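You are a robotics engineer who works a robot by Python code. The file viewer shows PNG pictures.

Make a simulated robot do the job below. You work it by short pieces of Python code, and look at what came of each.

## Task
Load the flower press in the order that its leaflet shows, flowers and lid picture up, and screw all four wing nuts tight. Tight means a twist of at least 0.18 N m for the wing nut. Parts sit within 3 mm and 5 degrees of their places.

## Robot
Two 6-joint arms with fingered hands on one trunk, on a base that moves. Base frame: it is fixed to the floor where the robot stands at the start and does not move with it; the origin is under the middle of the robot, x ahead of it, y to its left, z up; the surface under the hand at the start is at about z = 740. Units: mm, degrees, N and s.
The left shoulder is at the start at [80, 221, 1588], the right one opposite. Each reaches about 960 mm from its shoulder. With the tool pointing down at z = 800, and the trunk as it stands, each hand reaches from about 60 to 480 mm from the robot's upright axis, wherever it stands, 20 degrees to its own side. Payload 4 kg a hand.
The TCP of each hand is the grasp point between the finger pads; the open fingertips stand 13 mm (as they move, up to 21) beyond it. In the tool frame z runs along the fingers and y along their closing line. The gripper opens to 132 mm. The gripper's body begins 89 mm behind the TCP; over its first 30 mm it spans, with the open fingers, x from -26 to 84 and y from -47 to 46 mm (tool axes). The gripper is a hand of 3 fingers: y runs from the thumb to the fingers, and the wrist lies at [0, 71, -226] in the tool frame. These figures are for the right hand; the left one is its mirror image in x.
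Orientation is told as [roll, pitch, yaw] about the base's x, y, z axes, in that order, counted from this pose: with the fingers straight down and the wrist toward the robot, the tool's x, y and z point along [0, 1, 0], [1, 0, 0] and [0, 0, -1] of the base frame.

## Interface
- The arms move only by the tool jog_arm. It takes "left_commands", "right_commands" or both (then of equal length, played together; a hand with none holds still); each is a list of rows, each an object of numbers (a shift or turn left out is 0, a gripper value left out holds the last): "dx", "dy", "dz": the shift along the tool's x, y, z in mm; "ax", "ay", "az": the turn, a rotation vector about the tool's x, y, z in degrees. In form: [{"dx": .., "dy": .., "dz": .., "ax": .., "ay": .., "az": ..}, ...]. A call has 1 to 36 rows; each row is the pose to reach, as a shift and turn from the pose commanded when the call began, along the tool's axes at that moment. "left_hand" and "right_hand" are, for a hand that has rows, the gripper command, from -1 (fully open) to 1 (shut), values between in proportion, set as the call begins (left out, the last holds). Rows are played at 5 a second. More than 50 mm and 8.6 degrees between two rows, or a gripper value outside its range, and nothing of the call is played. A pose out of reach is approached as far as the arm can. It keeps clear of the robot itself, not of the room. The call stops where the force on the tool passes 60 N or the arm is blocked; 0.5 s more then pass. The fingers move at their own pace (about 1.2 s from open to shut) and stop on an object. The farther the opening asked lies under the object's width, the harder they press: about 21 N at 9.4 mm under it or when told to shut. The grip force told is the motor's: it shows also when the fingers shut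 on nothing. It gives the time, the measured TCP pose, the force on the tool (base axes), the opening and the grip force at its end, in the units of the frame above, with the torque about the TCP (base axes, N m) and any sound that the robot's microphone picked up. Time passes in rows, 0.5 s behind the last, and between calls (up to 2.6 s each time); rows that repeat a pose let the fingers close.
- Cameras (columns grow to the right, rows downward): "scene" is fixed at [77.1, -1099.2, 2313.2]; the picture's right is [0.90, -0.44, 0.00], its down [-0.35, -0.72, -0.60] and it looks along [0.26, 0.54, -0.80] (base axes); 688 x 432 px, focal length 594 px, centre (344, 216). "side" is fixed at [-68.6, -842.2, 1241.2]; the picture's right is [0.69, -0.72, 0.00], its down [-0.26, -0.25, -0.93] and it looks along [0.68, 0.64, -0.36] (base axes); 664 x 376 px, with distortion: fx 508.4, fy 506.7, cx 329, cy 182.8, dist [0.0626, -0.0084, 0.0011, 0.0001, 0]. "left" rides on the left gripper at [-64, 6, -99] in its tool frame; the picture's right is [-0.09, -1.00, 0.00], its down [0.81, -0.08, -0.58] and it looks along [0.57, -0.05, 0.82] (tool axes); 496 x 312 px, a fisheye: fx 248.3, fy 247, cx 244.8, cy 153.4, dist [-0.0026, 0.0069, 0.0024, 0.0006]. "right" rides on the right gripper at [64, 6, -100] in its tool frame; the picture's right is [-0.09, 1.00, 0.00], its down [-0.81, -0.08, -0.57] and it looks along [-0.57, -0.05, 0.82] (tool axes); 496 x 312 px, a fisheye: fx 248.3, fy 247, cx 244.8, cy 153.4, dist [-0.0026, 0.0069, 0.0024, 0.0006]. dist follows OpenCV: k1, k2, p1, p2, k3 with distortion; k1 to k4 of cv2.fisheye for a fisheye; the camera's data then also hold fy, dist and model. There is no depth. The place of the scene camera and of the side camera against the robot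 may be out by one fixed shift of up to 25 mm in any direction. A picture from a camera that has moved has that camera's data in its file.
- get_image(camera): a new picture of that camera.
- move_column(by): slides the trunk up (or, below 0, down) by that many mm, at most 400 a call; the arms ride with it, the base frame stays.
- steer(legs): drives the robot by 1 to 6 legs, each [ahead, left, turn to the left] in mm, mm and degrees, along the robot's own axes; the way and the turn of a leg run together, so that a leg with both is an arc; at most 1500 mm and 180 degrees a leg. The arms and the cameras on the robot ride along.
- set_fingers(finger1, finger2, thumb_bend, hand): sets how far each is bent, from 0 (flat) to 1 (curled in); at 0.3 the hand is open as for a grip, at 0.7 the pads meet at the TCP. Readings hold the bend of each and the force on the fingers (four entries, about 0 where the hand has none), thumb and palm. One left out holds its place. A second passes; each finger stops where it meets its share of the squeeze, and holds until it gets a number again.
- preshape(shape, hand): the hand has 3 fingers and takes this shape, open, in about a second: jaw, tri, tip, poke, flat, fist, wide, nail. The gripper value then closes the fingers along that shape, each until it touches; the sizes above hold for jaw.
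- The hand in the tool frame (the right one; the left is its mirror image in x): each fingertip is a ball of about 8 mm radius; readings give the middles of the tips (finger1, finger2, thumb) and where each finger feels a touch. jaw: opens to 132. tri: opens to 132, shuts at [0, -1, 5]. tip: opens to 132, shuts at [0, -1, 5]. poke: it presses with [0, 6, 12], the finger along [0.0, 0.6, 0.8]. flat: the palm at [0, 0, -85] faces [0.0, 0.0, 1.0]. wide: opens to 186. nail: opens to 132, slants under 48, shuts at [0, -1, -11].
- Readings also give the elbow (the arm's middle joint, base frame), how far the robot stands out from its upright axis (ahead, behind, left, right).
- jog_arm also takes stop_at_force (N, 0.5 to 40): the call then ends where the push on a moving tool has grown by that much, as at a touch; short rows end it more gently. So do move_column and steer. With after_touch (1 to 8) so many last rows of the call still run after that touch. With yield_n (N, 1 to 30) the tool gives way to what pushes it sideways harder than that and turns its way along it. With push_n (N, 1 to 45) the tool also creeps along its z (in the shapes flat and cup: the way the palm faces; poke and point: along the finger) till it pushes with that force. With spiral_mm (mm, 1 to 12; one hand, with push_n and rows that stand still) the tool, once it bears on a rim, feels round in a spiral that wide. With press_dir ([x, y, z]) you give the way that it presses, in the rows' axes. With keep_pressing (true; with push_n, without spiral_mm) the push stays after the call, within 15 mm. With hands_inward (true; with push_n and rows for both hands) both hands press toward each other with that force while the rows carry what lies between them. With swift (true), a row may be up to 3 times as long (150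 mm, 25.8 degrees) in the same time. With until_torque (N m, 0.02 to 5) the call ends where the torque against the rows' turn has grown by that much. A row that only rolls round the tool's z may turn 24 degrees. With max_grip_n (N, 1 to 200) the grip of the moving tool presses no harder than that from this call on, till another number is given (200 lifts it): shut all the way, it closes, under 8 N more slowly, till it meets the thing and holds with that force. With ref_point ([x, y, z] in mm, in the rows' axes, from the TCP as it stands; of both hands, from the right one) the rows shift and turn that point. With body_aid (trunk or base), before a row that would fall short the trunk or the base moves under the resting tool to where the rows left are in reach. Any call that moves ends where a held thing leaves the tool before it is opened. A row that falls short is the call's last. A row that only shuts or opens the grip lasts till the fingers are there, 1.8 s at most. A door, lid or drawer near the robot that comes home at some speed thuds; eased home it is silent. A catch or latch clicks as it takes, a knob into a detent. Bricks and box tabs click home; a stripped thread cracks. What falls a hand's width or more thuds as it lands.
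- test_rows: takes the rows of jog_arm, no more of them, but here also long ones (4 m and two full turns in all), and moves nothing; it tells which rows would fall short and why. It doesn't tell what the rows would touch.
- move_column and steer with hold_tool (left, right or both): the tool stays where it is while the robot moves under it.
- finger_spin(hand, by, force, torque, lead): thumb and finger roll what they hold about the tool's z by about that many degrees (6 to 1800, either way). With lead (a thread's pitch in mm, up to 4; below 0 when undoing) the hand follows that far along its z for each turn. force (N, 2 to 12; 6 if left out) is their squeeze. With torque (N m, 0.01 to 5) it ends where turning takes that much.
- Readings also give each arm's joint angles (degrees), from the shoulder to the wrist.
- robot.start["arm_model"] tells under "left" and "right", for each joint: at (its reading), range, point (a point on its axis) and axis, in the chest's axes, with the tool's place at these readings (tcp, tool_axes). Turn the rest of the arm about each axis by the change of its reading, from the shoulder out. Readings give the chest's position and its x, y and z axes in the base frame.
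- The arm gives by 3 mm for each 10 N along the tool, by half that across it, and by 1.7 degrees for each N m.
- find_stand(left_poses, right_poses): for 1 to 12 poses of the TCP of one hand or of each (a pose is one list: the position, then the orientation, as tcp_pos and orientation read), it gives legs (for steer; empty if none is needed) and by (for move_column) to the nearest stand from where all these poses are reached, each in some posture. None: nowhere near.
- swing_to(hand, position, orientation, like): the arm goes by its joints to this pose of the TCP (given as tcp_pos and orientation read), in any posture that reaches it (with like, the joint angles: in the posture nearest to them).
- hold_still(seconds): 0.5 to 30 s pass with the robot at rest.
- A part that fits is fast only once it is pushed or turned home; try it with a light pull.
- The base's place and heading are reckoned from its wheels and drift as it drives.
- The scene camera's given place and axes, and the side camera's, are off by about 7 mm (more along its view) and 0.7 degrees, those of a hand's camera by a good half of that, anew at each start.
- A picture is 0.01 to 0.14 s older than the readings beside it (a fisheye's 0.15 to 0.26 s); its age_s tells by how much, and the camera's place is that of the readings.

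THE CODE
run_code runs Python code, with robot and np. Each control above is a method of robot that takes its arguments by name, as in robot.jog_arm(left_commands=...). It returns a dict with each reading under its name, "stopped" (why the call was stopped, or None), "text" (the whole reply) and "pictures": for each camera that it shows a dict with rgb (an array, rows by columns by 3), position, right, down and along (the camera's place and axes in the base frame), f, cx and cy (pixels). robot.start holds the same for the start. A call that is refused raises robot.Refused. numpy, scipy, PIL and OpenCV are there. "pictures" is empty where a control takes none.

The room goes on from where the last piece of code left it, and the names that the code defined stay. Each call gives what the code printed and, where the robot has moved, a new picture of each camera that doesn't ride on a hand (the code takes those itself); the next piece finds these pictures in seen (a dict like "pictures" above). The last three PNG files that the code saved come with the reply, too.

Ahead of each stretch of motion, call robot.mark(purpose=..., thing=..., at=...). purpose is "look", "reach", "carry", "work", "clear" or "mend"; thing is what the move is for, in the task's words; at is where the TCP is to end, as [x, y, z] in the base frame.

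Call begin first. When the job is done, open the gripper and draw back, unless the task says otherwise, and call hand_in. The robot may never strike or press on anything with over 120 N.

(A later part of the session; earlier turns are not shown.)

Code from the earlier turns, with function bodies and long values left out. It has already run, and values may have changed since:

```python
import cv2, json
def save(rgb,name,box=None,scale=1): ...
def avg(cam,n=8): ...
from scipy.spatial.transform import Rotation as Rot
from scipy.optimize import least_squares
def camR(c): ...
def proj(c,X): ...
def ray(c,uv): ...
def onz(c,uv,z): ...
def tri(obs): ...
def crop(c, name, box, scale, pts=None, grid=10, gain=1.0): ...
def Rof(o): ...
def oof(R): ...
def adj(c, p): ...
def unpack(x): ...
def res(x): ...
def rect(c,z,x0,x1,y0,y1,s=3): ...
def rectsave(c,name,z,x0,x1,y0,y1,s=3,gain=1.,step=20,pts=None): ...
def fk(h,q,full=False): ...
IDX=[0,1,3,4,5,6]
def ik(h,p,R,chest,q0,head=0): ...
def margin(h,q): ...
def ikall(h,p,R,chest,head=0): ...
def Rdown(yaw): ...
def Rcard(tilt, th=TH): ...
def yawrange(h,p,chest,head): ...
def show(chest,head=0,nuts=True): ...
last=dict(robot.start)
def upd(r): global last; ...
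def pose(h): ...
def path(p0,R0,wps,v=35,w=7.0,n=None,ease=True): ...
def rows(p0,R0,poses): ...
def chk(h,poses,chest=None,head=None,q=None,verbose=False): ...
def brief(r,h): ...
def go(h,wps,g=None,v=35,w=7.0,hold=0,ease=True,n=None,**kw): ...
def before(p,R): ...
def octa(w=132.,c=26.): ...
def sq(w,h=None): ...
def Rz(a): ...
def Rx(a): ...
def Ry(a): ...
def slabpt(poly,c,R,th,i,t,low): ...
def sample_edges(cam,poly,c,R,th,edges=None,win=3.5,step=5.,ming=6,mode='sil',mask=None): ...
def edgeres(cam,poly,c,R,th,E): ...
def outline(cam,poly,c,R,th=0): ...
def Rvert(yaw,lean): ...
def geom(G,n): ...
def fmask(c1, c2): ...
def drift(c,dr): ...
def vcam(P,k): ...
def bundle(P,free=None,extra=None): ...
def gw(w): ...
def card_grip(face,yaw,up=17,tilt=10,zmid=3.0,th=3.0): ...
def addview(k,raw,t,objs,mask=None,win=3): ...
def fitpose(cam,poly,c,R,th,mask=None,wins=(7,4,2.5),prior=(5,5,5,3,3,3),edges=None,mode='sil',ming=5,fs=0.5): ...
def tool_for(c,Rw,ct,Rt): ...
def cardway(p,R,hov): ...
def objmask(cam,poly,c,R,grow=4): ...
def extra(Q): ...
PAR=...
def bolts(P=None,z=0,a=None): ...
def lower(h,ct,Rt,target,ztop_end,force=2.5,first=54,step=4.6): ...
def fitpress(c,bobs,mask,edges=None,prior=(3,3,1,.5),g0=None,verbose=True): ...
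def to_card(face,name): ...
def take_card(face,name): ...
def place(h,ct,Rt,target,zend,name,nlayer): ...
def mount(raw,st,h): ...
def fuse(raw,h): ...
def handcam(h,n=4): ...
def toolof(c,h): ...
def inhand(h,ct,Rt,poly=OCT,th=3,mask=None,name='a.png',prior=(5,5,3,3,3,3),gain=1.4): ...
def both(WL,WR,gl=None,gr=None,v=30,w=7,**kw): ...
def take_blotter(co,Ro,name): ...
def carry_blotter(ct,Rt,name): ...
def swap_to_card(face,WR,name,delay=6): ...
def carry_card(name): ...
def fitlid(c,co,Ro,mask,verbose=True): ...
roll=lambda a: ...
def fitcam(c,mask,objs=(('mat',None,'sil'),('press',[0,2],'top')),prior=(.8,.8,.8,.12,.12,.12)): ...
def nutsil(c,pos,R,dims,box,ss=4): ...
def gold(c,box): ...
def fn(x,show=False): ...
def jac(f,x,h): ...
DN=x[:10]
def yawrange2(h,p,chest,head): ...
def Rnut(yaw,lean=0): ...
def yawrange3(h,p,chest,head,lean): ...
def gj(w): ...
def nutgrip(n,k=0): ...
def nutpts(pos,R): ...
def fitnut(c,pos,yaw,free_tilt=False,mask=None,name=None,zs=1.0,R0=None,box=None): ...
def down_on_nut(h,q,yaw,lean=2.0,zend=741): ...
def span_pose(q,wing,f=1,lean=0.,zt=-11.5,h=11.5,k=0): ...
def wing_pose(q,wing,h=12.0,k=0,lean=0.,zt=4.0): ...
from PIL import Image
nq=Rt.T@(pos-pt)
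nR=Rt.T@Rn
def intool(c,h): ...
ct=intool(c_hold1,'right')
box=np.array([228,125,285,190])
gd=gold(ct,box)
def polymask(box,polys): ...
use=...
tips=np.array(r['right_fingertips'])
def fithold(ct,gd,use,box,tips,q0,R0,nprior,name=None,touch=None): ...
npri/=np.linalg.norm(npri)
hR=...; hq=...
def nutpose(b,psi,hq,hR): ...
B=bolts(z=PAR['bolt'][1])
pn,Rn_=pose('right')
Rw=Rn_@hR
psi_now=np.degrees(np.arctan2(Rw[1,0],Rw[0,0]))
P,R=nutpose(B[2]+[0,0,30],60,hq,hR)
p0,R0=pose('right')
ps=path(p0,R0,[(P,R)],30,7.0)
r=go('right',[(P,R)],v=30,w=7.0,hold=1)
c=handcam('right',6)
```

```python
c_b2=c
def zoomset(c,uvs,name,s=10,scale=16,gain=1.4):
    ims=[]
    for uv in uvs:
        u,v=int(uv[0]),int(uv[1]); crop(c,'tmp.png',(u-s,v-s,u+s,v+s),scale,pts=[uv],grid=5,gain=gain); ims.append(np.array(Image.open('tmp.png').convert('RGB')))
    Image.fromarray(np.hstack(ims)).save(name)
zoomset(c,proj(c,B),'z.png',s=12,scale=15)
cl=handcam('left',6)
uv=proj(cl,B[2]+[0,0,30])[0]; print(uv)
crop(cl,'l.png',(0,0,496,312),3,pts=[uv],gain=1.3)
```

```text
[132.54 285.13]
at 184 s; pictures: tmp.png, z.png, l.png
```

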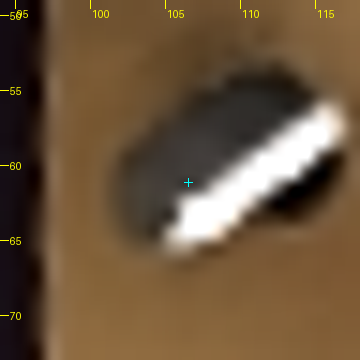

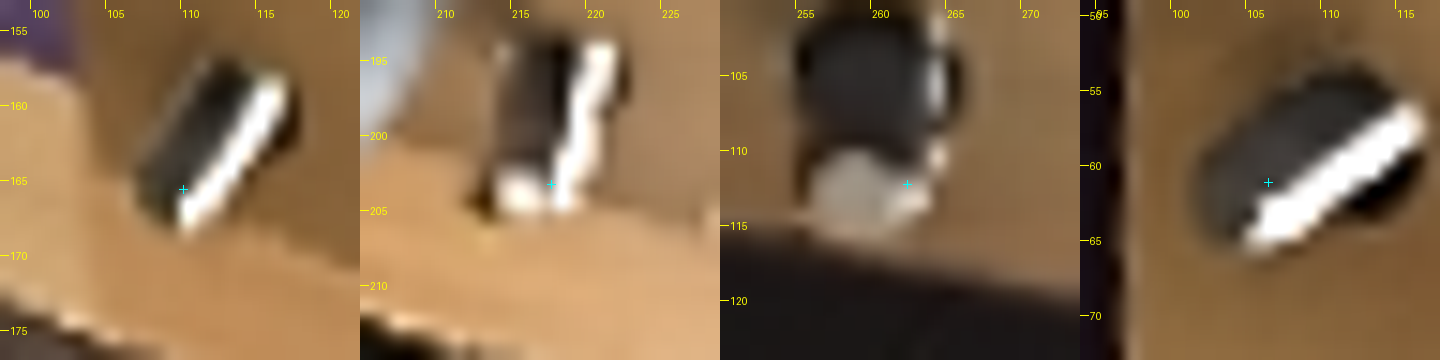

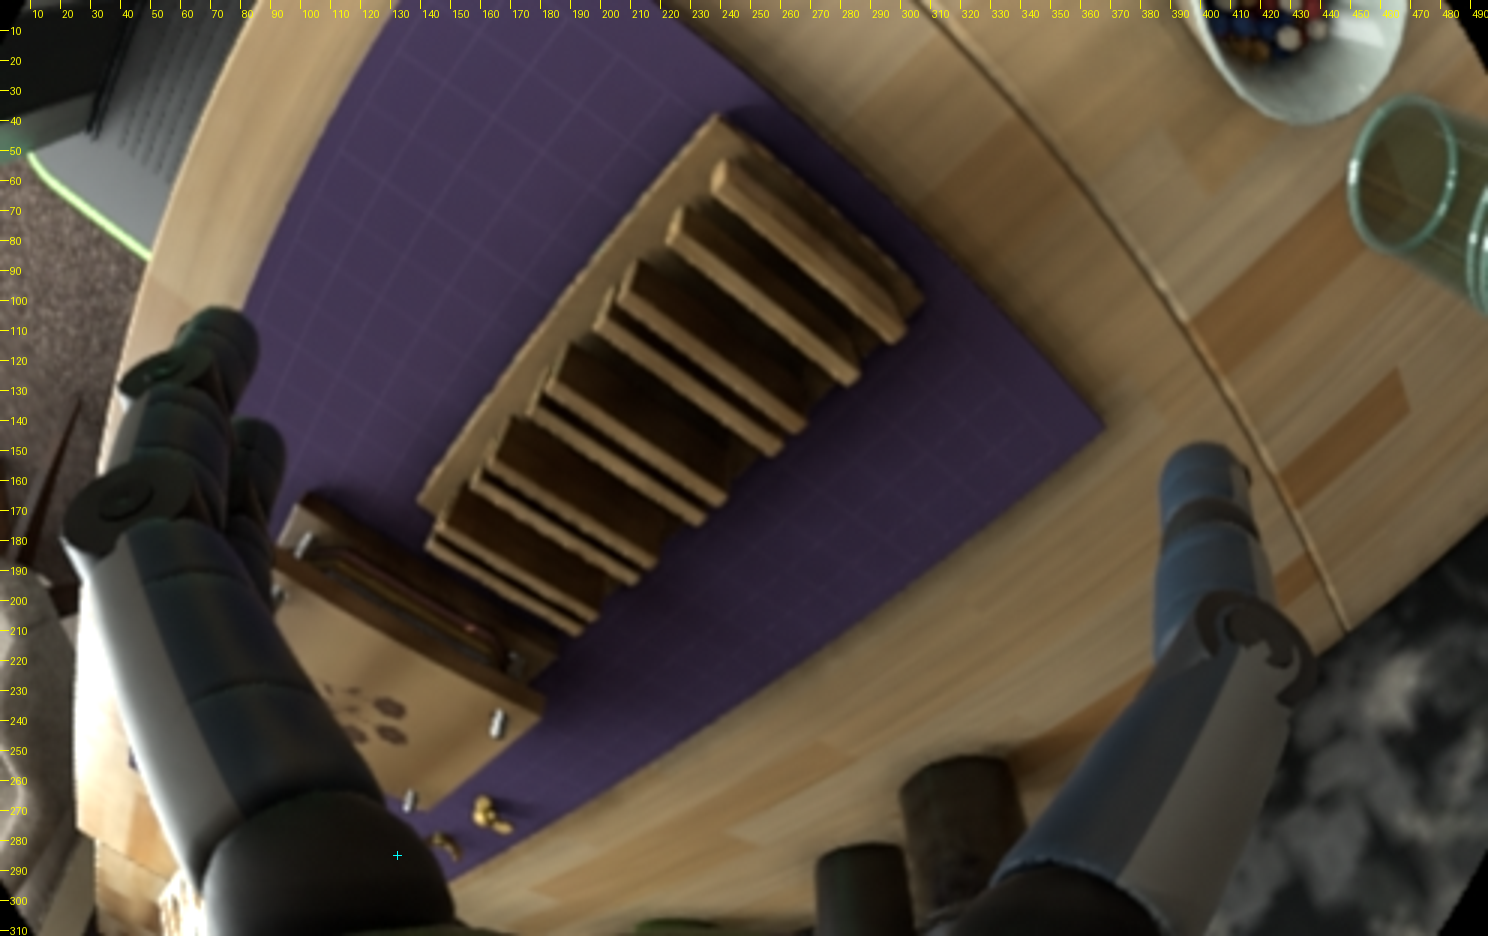

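```python
g=fitpress(c_b2,{0:(109.3,165.8),1:(216.3,203.5),2:(259.3,113.0),3:(105.0,61.8)},None,prior=(5,5,3,1))
Bs=bolts(g,z=PAR['bolt'][1]); bt=onz(c_b2,(259.3,113.0),Bs[2][2])[0]; print('bolt seen',bt,Bs[2])
ct=intool(c_b2,'right'); gd=gold(ct,box)
use2=polymask(box,[[(229,133),(235,133),(236,138.5),(239,143),(243,146.5),(243.5,152),(229,152)],
                  [(255,153),(266,155),(266.5,168),(270,174),(273.5,176),(278,179),(275,186),(260,186),(252,175),(255,161)]])
hq2,hR2=fithold(ct,gd,use2,box,tips,hq,hR,npri,'m.png',touch=r['right_touch'])
pt,Rt=toolof(c_b2,'right')
for q_,R_ in((hq,hR),(hq2,hR2)):
    nb=pt+Rt@q_; print('nut base',nb,'axis',(Rt@R_[:,2]).round(3),'bolt - nut',bt-nb)
```

```text
press [622.45 226.33 760.82   5.01] 0 [-0.12 -0.01 -0.23 -0.13  0.46 -0.18 -0.06  0.36]
bolt seen [683.63 175.   806.37] [683.9  174.8  806.37]
base [-4.55  4.75 15.29] axis up [-0.14 -0.12 -0.98] wing [ 0.86 -0.51 -0.06] x [-0.12 -0.28 -0.26  0.28  0.88 -0.87]
   F1 [16.  -8.4 11.4]
   F2 [-12.4  -7.8   9.2]
   T [11.8  7.9 11.6]
  touch F1 [15.2 -2.7 11.1]
  touch F2 [-11.8  -1.6   8.8]
  touch T [10.8  0.7 10.6]
nut base [684.83 174.04 836.4 ] axis [ 0.   -0.01  1.  ] bolt - nut [ -1.2    0.96 -30.03]
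nut base [684.63 174.2  836.71] axis [-0.01 -0.02  1.  ] bolt - nut [ -1.     0.79 -30.34]
at 184 s; pictures: m.png
```

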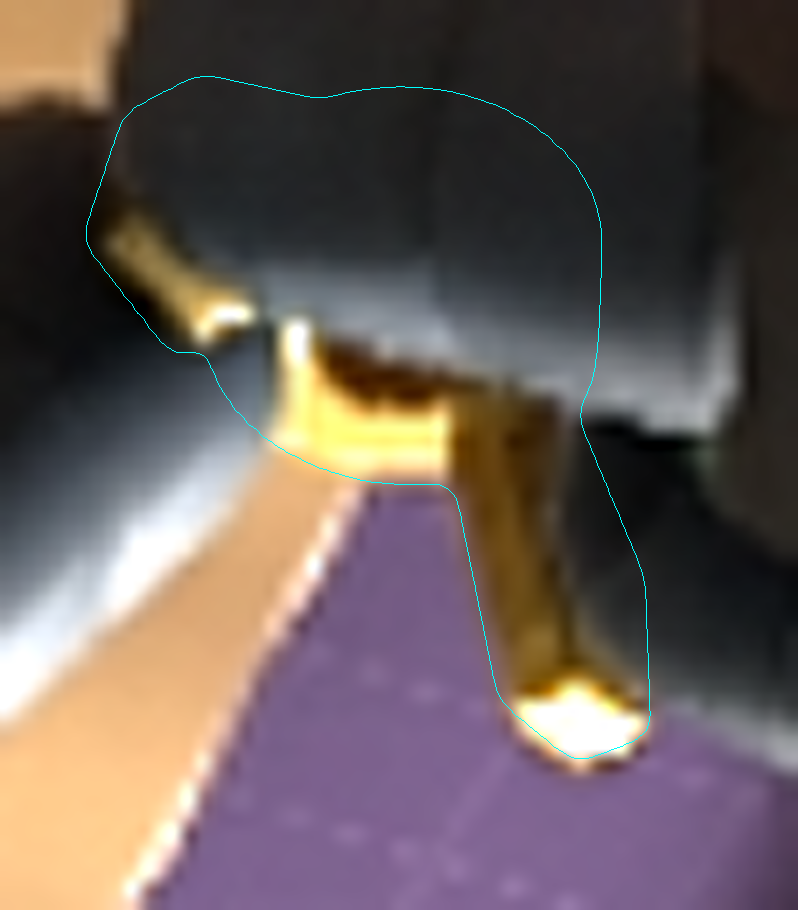

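```python
hq=(hq+hq2)/2; hR=Rot.from_matrix([hR,hR2]).mean().as_matrix()
p0,R0=pose('right'); P=p0+[-1.0,0.9,-27.0]
robot.mark(purpose='carry', thing='wing nut', at=list(map(float,P+[0,0,-5])))
r=go('right',[(P,R0)],v=8,hold=1)
c=handcam('right',6)
Bp=bolts(g,z=PAR['bolt'][1])
zoomset(c,proj(c,Bp),'z.png',s=12,scale=15)
crop(c,'r2.png',(200,90,330,200),9,pts=proj(c,np.vstack([Bp,Bp-[0,0,9.5]])),gain=1.6)
print(proj(c,Bp))
```

```text
right t 185.4 stop None pos [688.4, 179.8, 826.0] ori [-7.1, 7.5, -60.2] F [-0.1, 0.7, 0.3] T [-0.01, -0.07, 0.01] open 1.5 grip 5.7 ff [4.9, 1.1, 0.0, 0.0, 6.3, 0.0] q [-14.7, 42.8, 0.0, 40.3, 45.6, -98.0, 82.2]
[[ 97.56 185.18]
 [211.19 225.85]
 [257.26 137.49]
 [ 83.54  79.24]]
at 185 s; pictures: scene, side, tmp.png, z.png, r2.png
```

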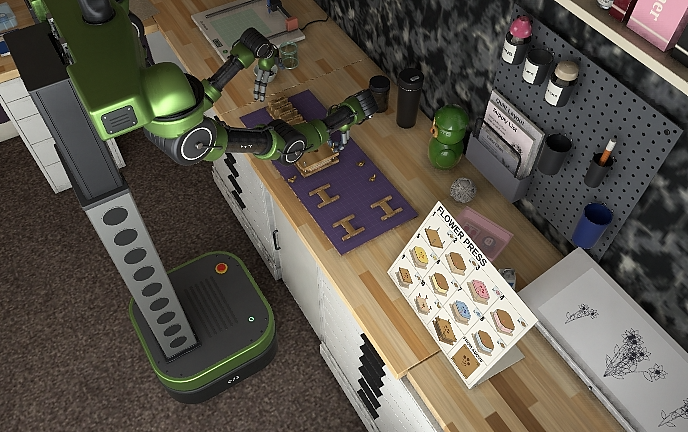

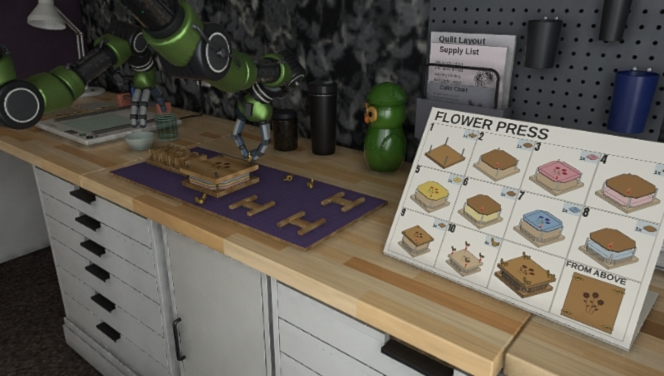

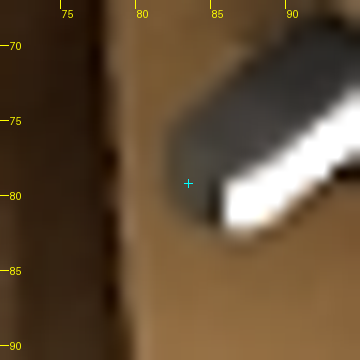

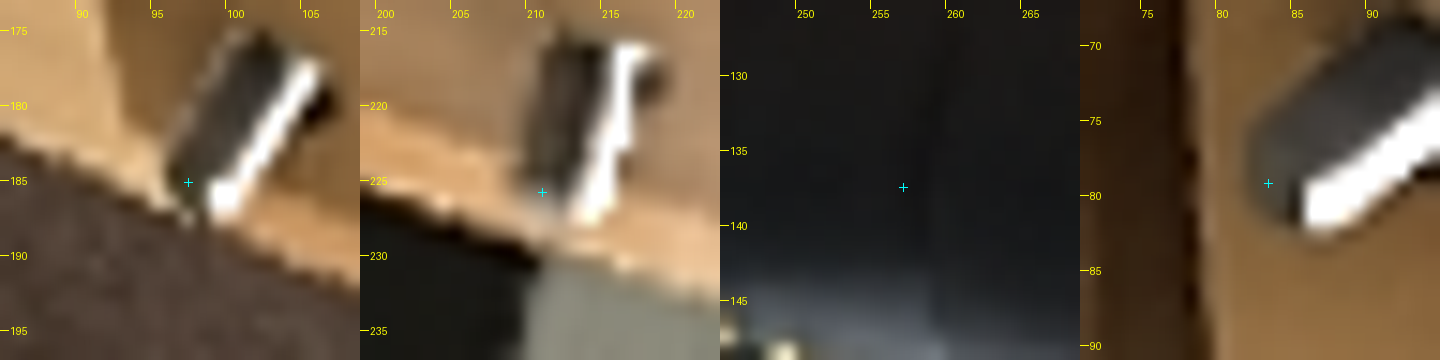

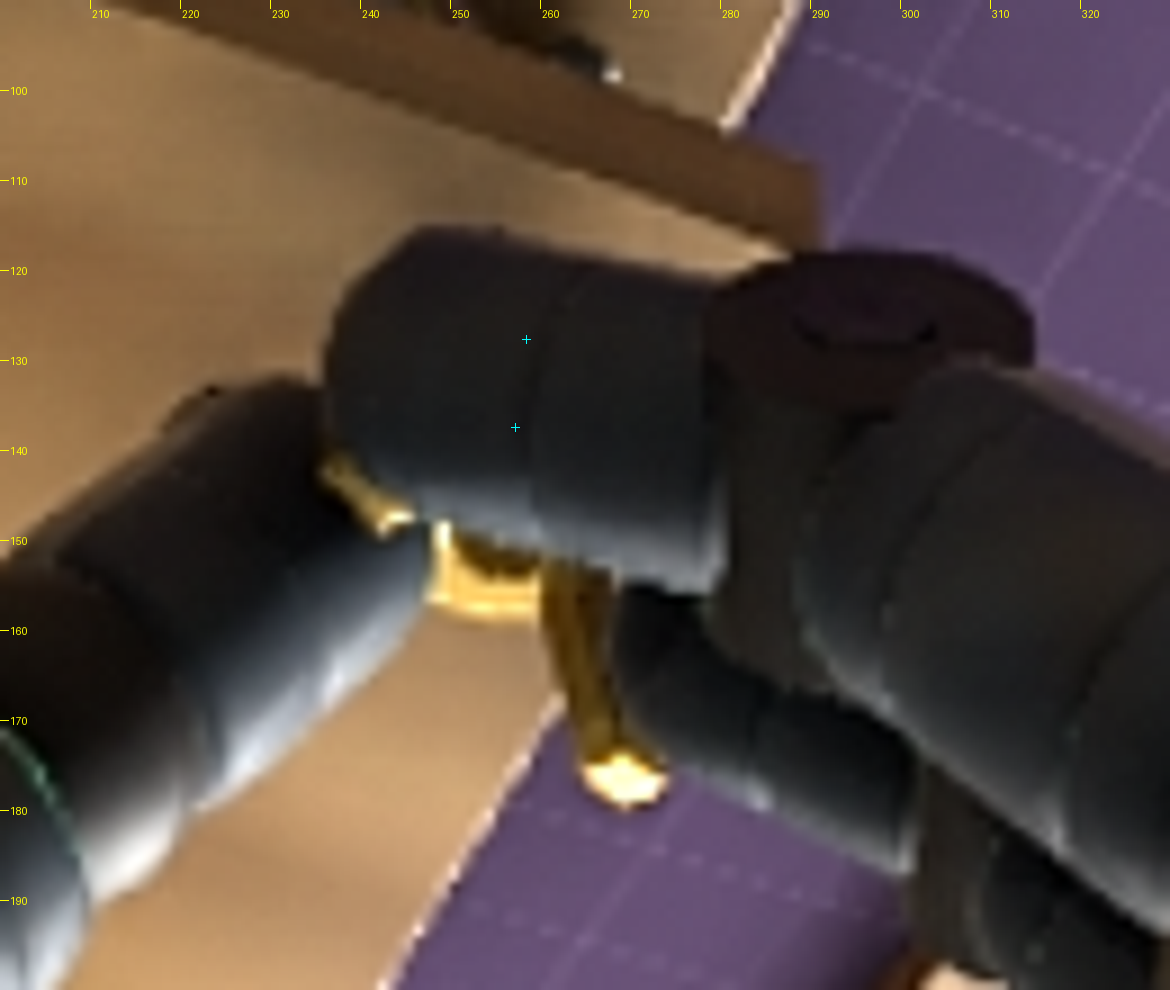

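```python
c_b2b=c
g2=fitpress(c,{0:(98.7,185.3),1:(212.7,225.8),3:(85.6,78.5)},None,prior=(5,5,1,.2),g0=g)
pt,Rt=toolof(c,'right'); nb=pt+Rt@hq
print('bolt-nut (3 bolts)',bolts(g2,z=PAR['bolt'][1])[2]+(bt-Bs[2])-nb)
# photometric registration on the lid plane
from scipy.ndimage import map_coordinates, gaussian_filter
def fingermask(c):
    im=np.asarray(c['rgb'],float); wood=(im[...,0]-im[...,2])/(im[...,0]+im[...,2]+10)>0.12
    m=cv2.morphologyEx((~wood).astype(np.uint8),cv2.MORPH_OPEN,np.ones((3,3)))
    return cv2.dilate(m,np.ones((7,7)))>0
def ortho(c,g,res=0.5,half=74):
    a=np.arange(-half,half,res); X,Y=np.meshgrid(a,a); P=g[:3]+np.c_[X.ravel(),Y.ravel(),np.full(X.size,36.0)]@Rz(g[3]).T
    uv=proj(c,P)-0.5
    im=np.dstack([map_coordinates(np.asarray(c['rgb'],float)[...,k],[uv[:,1],uv[:,0]],order=1).reshape(X.shape) for k in range(3)])
    return im
o1=ortho(c_b2,g); o2=ortho(c_b2b,g2)
Image.fromarray(np.clip(np.hstack([o1,o2,128+2*(o1-o2)])*1.3,0,255).astype(np.uint8)).resize((296*3*2-200,296*2-66),Image.LANCZOS).save('o.png')
```

```text
press [623.34 224.99 760.7    5.  ] 0 [ 0.06 -0.18  0.17  0.03 -0.24  0.13]
bolt-nut (3 bolts) [-0.1  -0.88 -4.35]
at 185 s; pictures: o.png
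```

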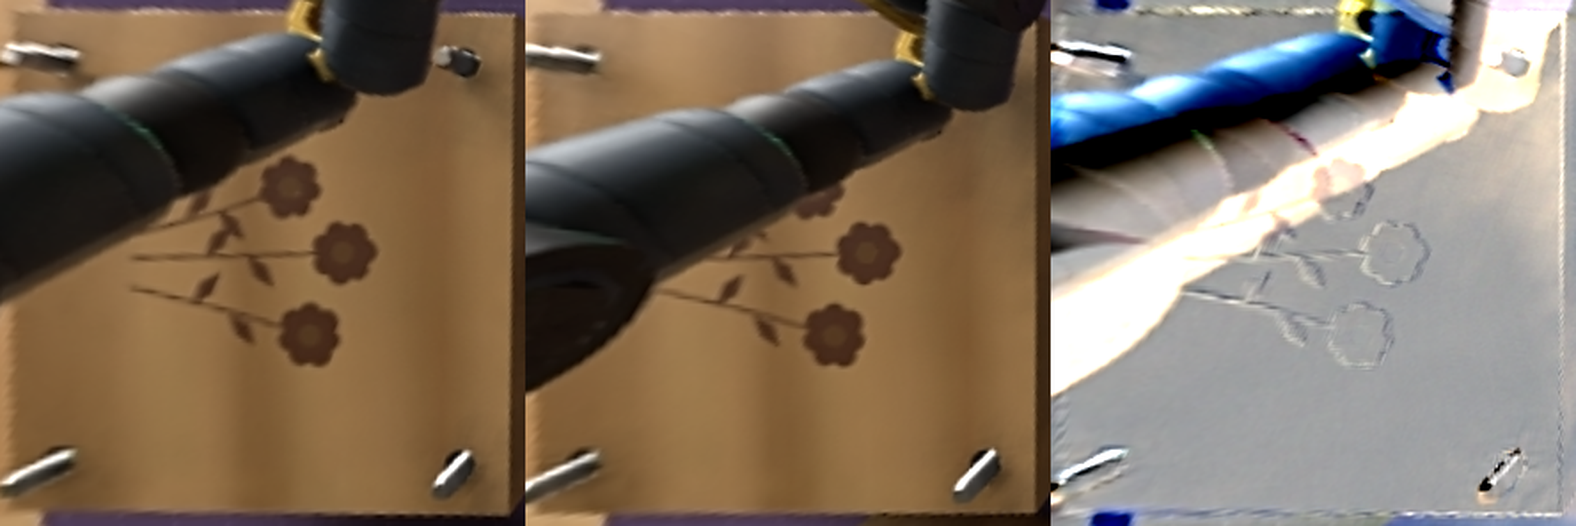

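```python
p0,R0=pose('right')
ps=[(p0+[-0.1,-0.7,-z],R0) for z in [1.5,3,4,5,6,7,8,9,10,11]]
r=upd(robot.jog_arm(right_commands=rows(p0,R0,ps),stop_at_force=2.0)); brief(r,'right')
print(r['right_fingertips'],r.get('right_touch')); print([l for l in r['text'].split('\n') if 'sound' in l or 'stop' in l])
r=upd(robot.hold_still(seconds=0.5)); print(r['right_mean force'],r['right_wrist_torque'],r['right_tcp_pos'])
c=handcam('right',6)
Bp=bolts(g2,z=PAR['bolt'][1])
zoomset(c,proj(c,Bp),'z.png',s=12,scale=15)
crop(c,'r2.png',(200,90,330,200),9,pts=proj(c,np.vstack([Bp,Bp-[0,0,9.5]])),gain=1.6)
print(proj(c,Bp))
```

```text
right t 186.6 stop stopped in row 4 (right hand): the force on the tool changed by as much as was asked; the commanded pose now lies on the row's line, as far along as the tool got pos [689.0, 179.7, 824.1] ori [-7.0, 7.4, -60.2] F [-0.2, -0.8, 0.7] T [-0.05, -0.02, -0.02] open 1.6 grip 6.4 ff [5.4, 1.4, 0.1, 0.0, 6.0, 0.0] q [-14.7, 42.6, 0.0, 40.2, 45.5, -97.8, 82.0]
[[11.7, 2.4, 1.6], [-12.6, 16.7, 5.7], [0.0, -9.3, 4.5]] [[8.0, -2.7, 3.5], [-14.7, 10.4, 7.1], [2.7, -2.7, 3.1]]
["stopped in row 4 (right hand): the force on the tool changed by as much as was asked; the commanded pose now lies on the row's line, as far along as the tool got"]
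[0.57, -0.89, -0.6] [0.01, 0.0, -0.04] [689.0, 179.7, 824.3]
[[ 96.54 187.22]
 [211.59 228.28]
 [258.74 139.63]
 [ 81.48  80.21]]
at 187 s; pictures: scene, side, tmp.png, z.png, r2.png
```

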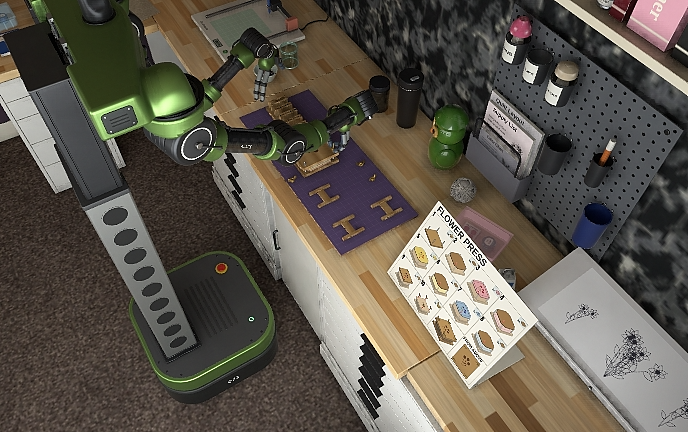

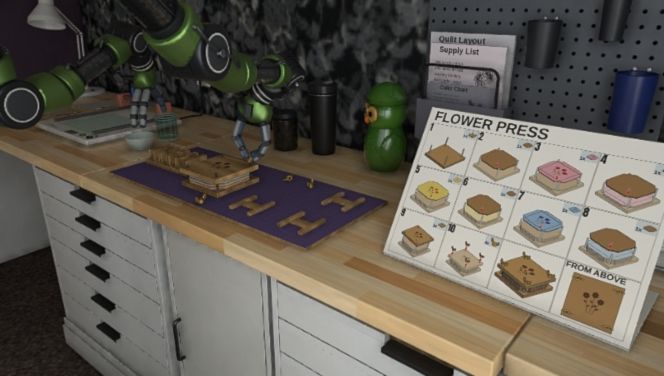

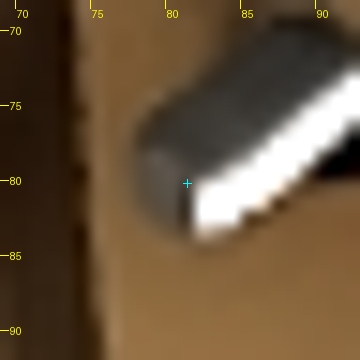

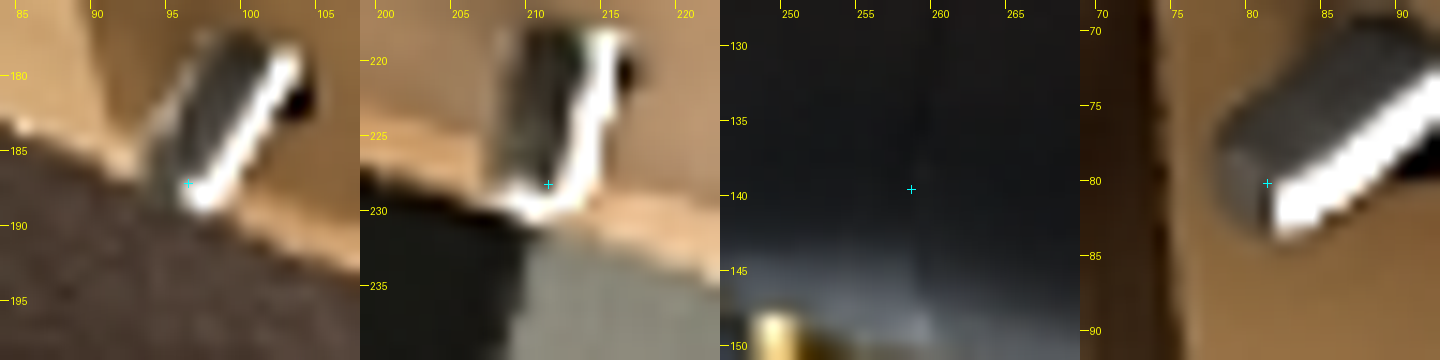

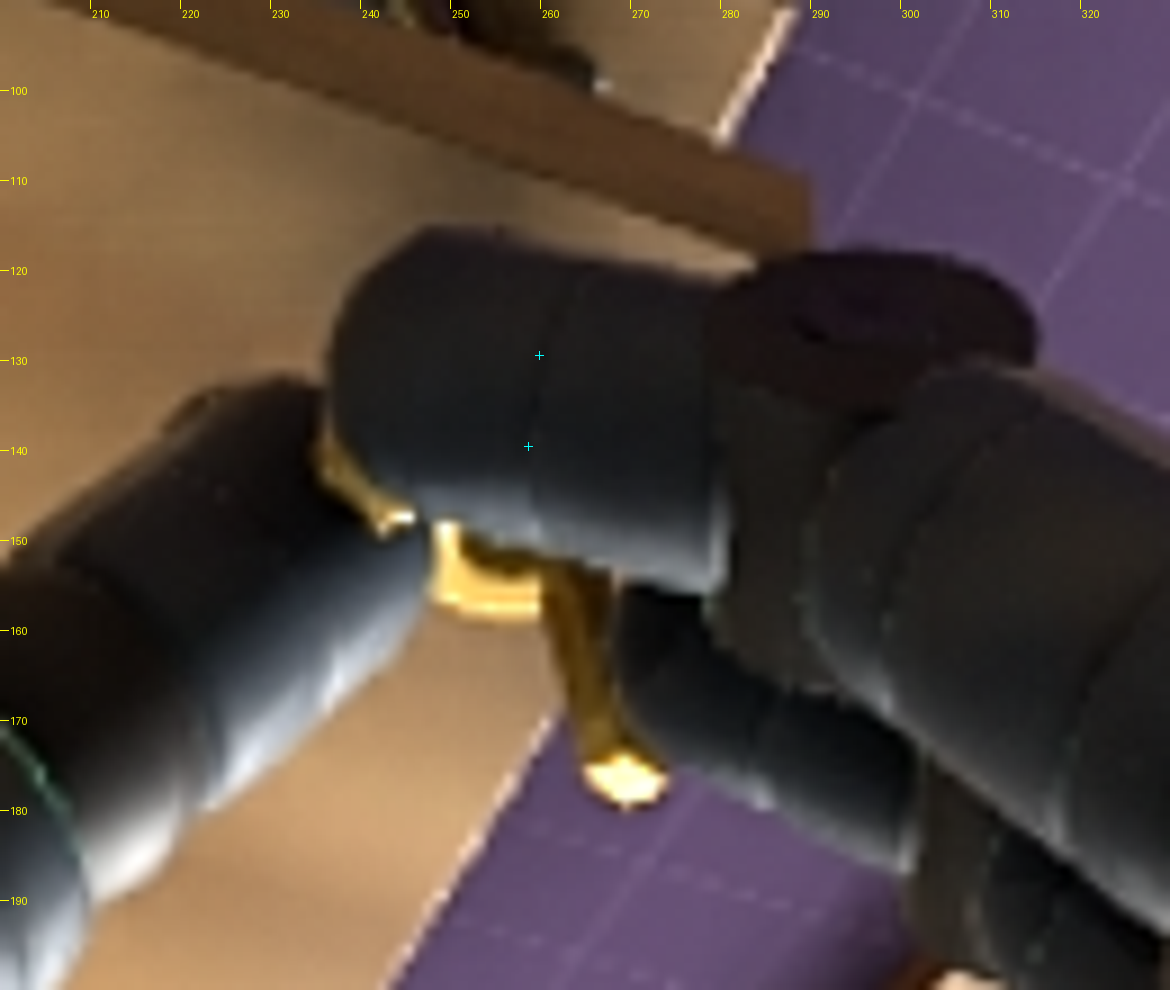

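```python
robot.mark(purpose='work', thing='wing nut', at=list(map(float,pose('right')[0])))
ax=hR[:,2]
r=upd(robot.jog_arm(right_commands=[dict(dz=0)]*6,push_n=2.0,press_dir=[float(v) for v in -ax])); brief(r,'right')
print(r['right_mean force'],r['right_fingertips'],r.get('right_touch')); print(r['text'].split('left_tcp_pos')[0], r['text'].split('chest axes')[1][80:])
c=handcam('right',6)
Bp=bolts(g2,z=PAR['bolt'][1])
zoomset(c,proj(c,Bp),'z.png',s=12,scale=15)
crop(c,'r2.png',(200,90,330,200),9,pts=proj(c,np.vstack([Bp,Bp-[0,0,9.5]])),gain=1.6)
print(proj(c,Bp))
```

```text
right t 188.8 stop None pos [688.9, 179.1, 818.0] ori [-7.1, 7.4, -60.2] F [-0.3, -1.1, -0.6] T [-0.07, -0.04, 0.03] open 2.0 grip 6.4 ff [5.0, 1.4, 0.1, 0.0, 6.0, 0.1] q [-14.7, 43.1, 0.0, 38.4, 45.4, -97.0, 81.2]
[0.94, -0.51, -0.15] [[11.7, 2.4, 1.6], [-12.6, 16.7, 5.7], [0.0, -9.3, 4.5]] [[7.6, -1.0, 5.3], [-14.9, 11.2, 7.1], [3.1, -3.1, 3.2]]
t: 188.8
 
[[ 93.86 191.62]
 [210.25 233.14]
 [257.64 145.8 ]
 [ 76.17  84.75]]
at 189 s; pictures: scene, side, tmp.png, z.png, r2.png
```

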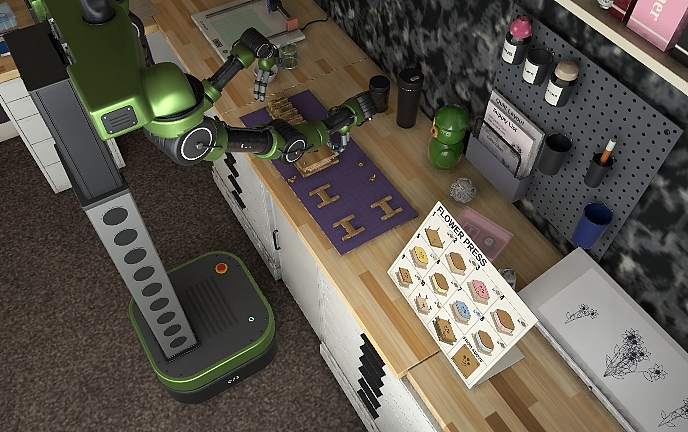

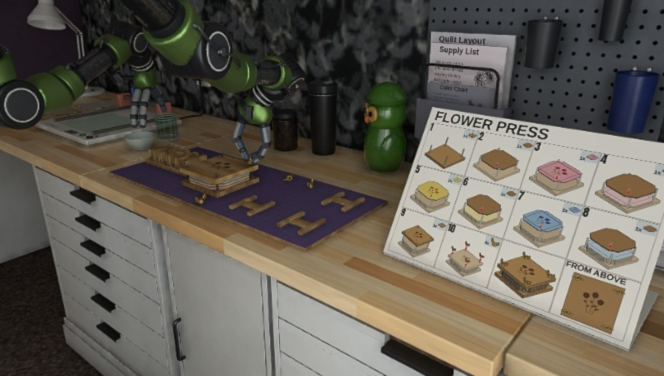

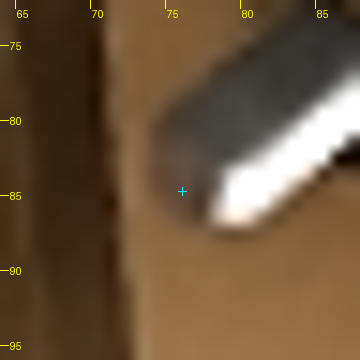

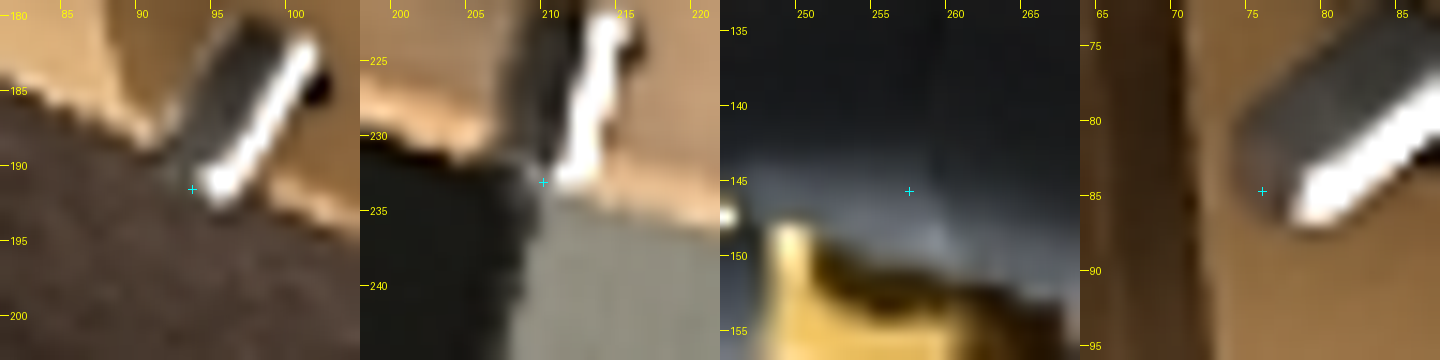

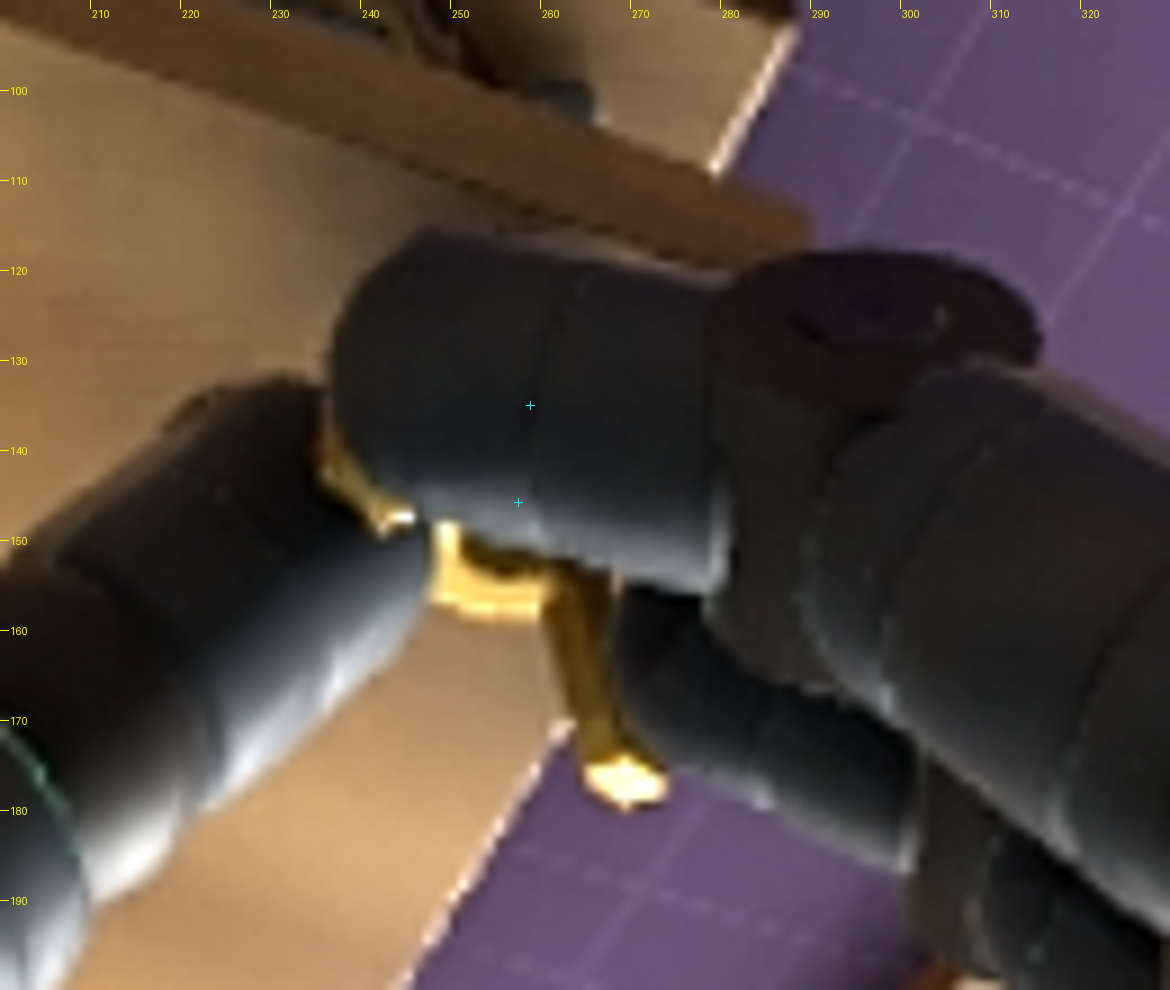

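```python
r=upd(robot.jog_arm(right_commands=[dict(dz=0)]*5,push_n=2.0,press_dir=[float(v) for v in -ax])); brief(r,'right')
print(r['right_mean force'],r['right_fingertips'],r.get('right_touch')); print(r['text'].split('left_tcp_pos')[0], r['text'].split('chest axes')[1][80:])
c=handcam('right',6)
Bp=bolts(g2,z=PAR['bolt'][1])
zoomset(c,proj(c,Bp),'z.png',s=12,scale=15)
crop(c,'r2.png',(200,90,330,200),9,pts=proj(c,np.vstack([Bp,Bp-[0,0,9.5]])),gain=1.6)
print(proj(c,Bp))
pt,Rt=toolof(c,'right'); print(pt+Rt@hq)
```

```text
right t 190.2 stop None pos [688.4, 179.6, 816.2] ori [-7.0, 7.4, -60.2] F [2.8, -1.5, 1.4] T [-0.02, -0.01, 0.0] open 2.4 grip 4.7 ff [4.7, 1.2, 0.0, 0.0, 3.8, 0.1] q [-14.7, 43.2, 0.0, 38.2, 45.4, -96.8, 81.0]
[0.38, -1.18, 1.16] [[12.3, 1.9, 0.9], [-12.4, 16.0, 5.1], [0.3, -9.7, 5.2]] [[8.4, -2.3, 4.5], [-15.2, 10.1, 6.0], [3.1, -4.1, 3.9]]
t: 190.2
 
[[ 93.52 192.21]
 [210.03 233.89]
 [257.36 146.54]
 [ 75.58  85.26]]
[684.54 173.54 801.79]
at 190 s; pictures: scene, side, tmp.png, z.png, r2.png
```

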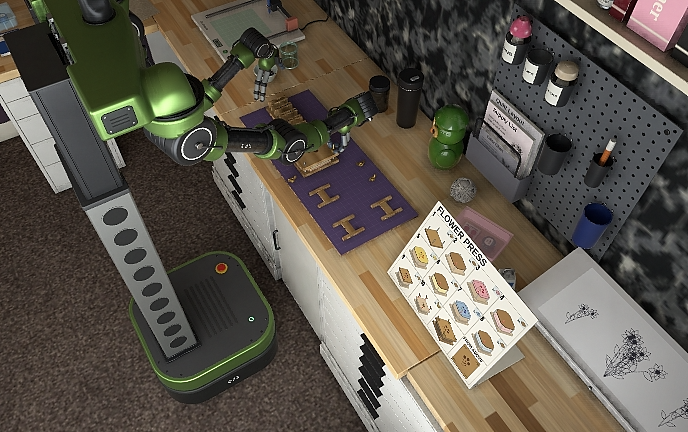

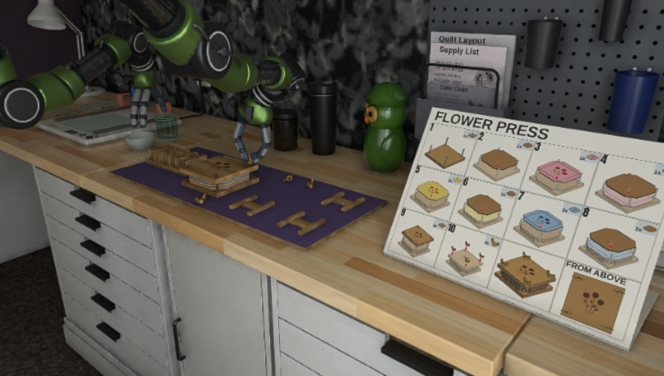

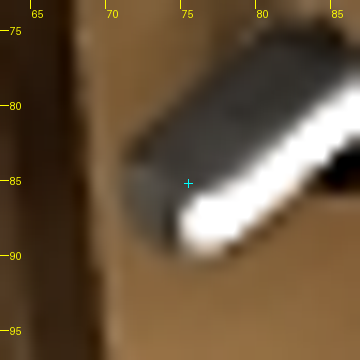

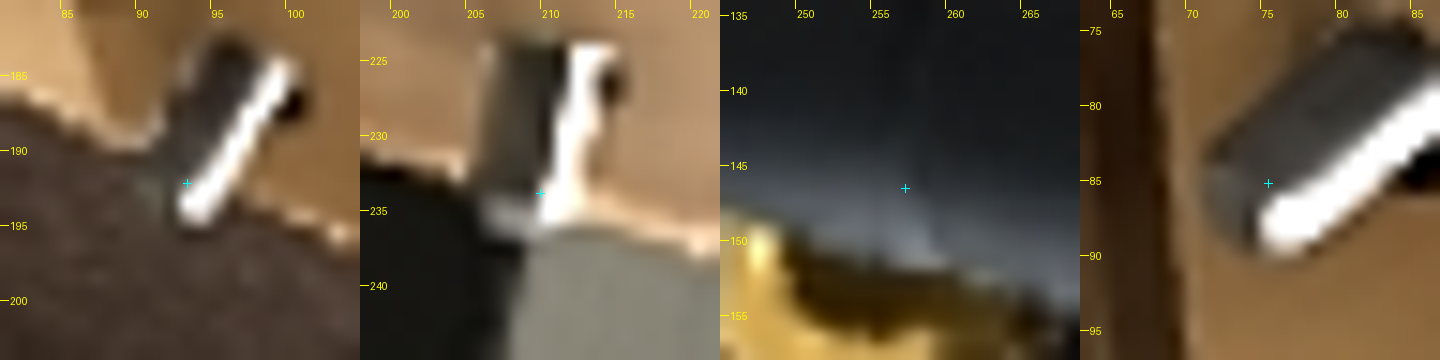

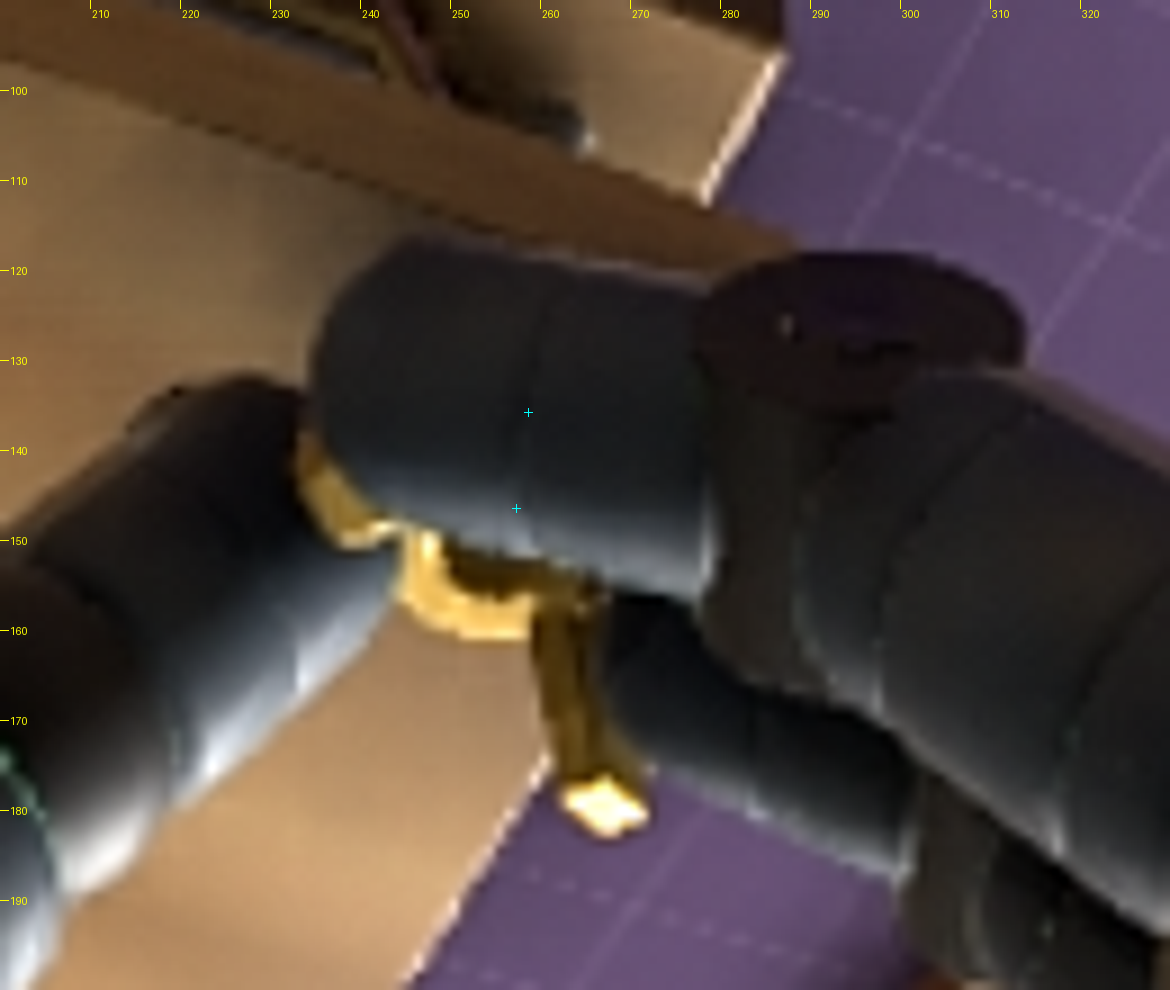

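```python
hq3=np.array([-5.2,3.8,14.5])
p0,R0=pose('right'); axv=R0.T@np.array([0,0,1.0])
angs=[4,11,19,27,35,43,51,59,67,74,79,80]
cmds=[dict(ax=float(-a*axv[0]),ay=float(-a*axv[1]),az=float(-a*axv[2])) for a in angs]
bq=p0+R0@hq3
chk('right',[(bq-Rz(-a)@R0@hq3,Rz(-a)@R0) for a in angs])
r=upd(robot.jog_arm(right_commands=cmds+[cmds[-1]],ref_point=list(map(float,hq3)),push_n=1.5,press_dir=[float(v) for v in -axv],until_torque=0.15)); brief(r,'right')
print(r.get('right_mean force'),r['right_fingertips'],r.get('right_touch')); print(r['text'].split('left_tcp_pos')[0], r['text'].split('chest axes')[1][80:])
c=handcam('right',6)
Bp=bolts(g2,z=PAR['bolt'][1])
crop(c,'r.png',(0,0,496,312),3,pts=proj(c,Bp),gain=1.3)
crop(c,'r2.png',(200,90,330,200),9,pts=proj(c,np.vstack([Bp,Bp-[0,0,9.5]])),gain=1.6)
pt,Rt=toolof(c,'right'); print(bq,pt+Rt@hq3)
```

```text
right 12 rows; margin 13.3 err 0.0 max step 8.8 end [-18.  17.  80.  22. -55. 159.]
right t 193.1 stop None pos [689.4, 170.6, 816.5] ori [-6.9, 7.2, -139.8] F [1.5, 1.0, 1.5] T [-0.01, 0.0, 0.0] open 1.8 grip 7.3 ff [5.4, 1.1, 0.1, 0.0, 8.4, 0.0] q [-17.4, 16.8, 0.0, 81.3, 22.4, -55.5, 158.6]
None [[12.1, 0.9, -1.2], [-12.3, 18.3, 4.9], [0.1, -9.7, 3.4]] [[7.7, -2.8, 6.6], [-14.6, 12.0, 6.9], [2.6, -4.3, 3.5]]
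t: 193.1
 
[683.38 174.42 802.07] [683.25 174.54 802.71]
at 193 s; pictures: scene, side, r.png, r2.png
```

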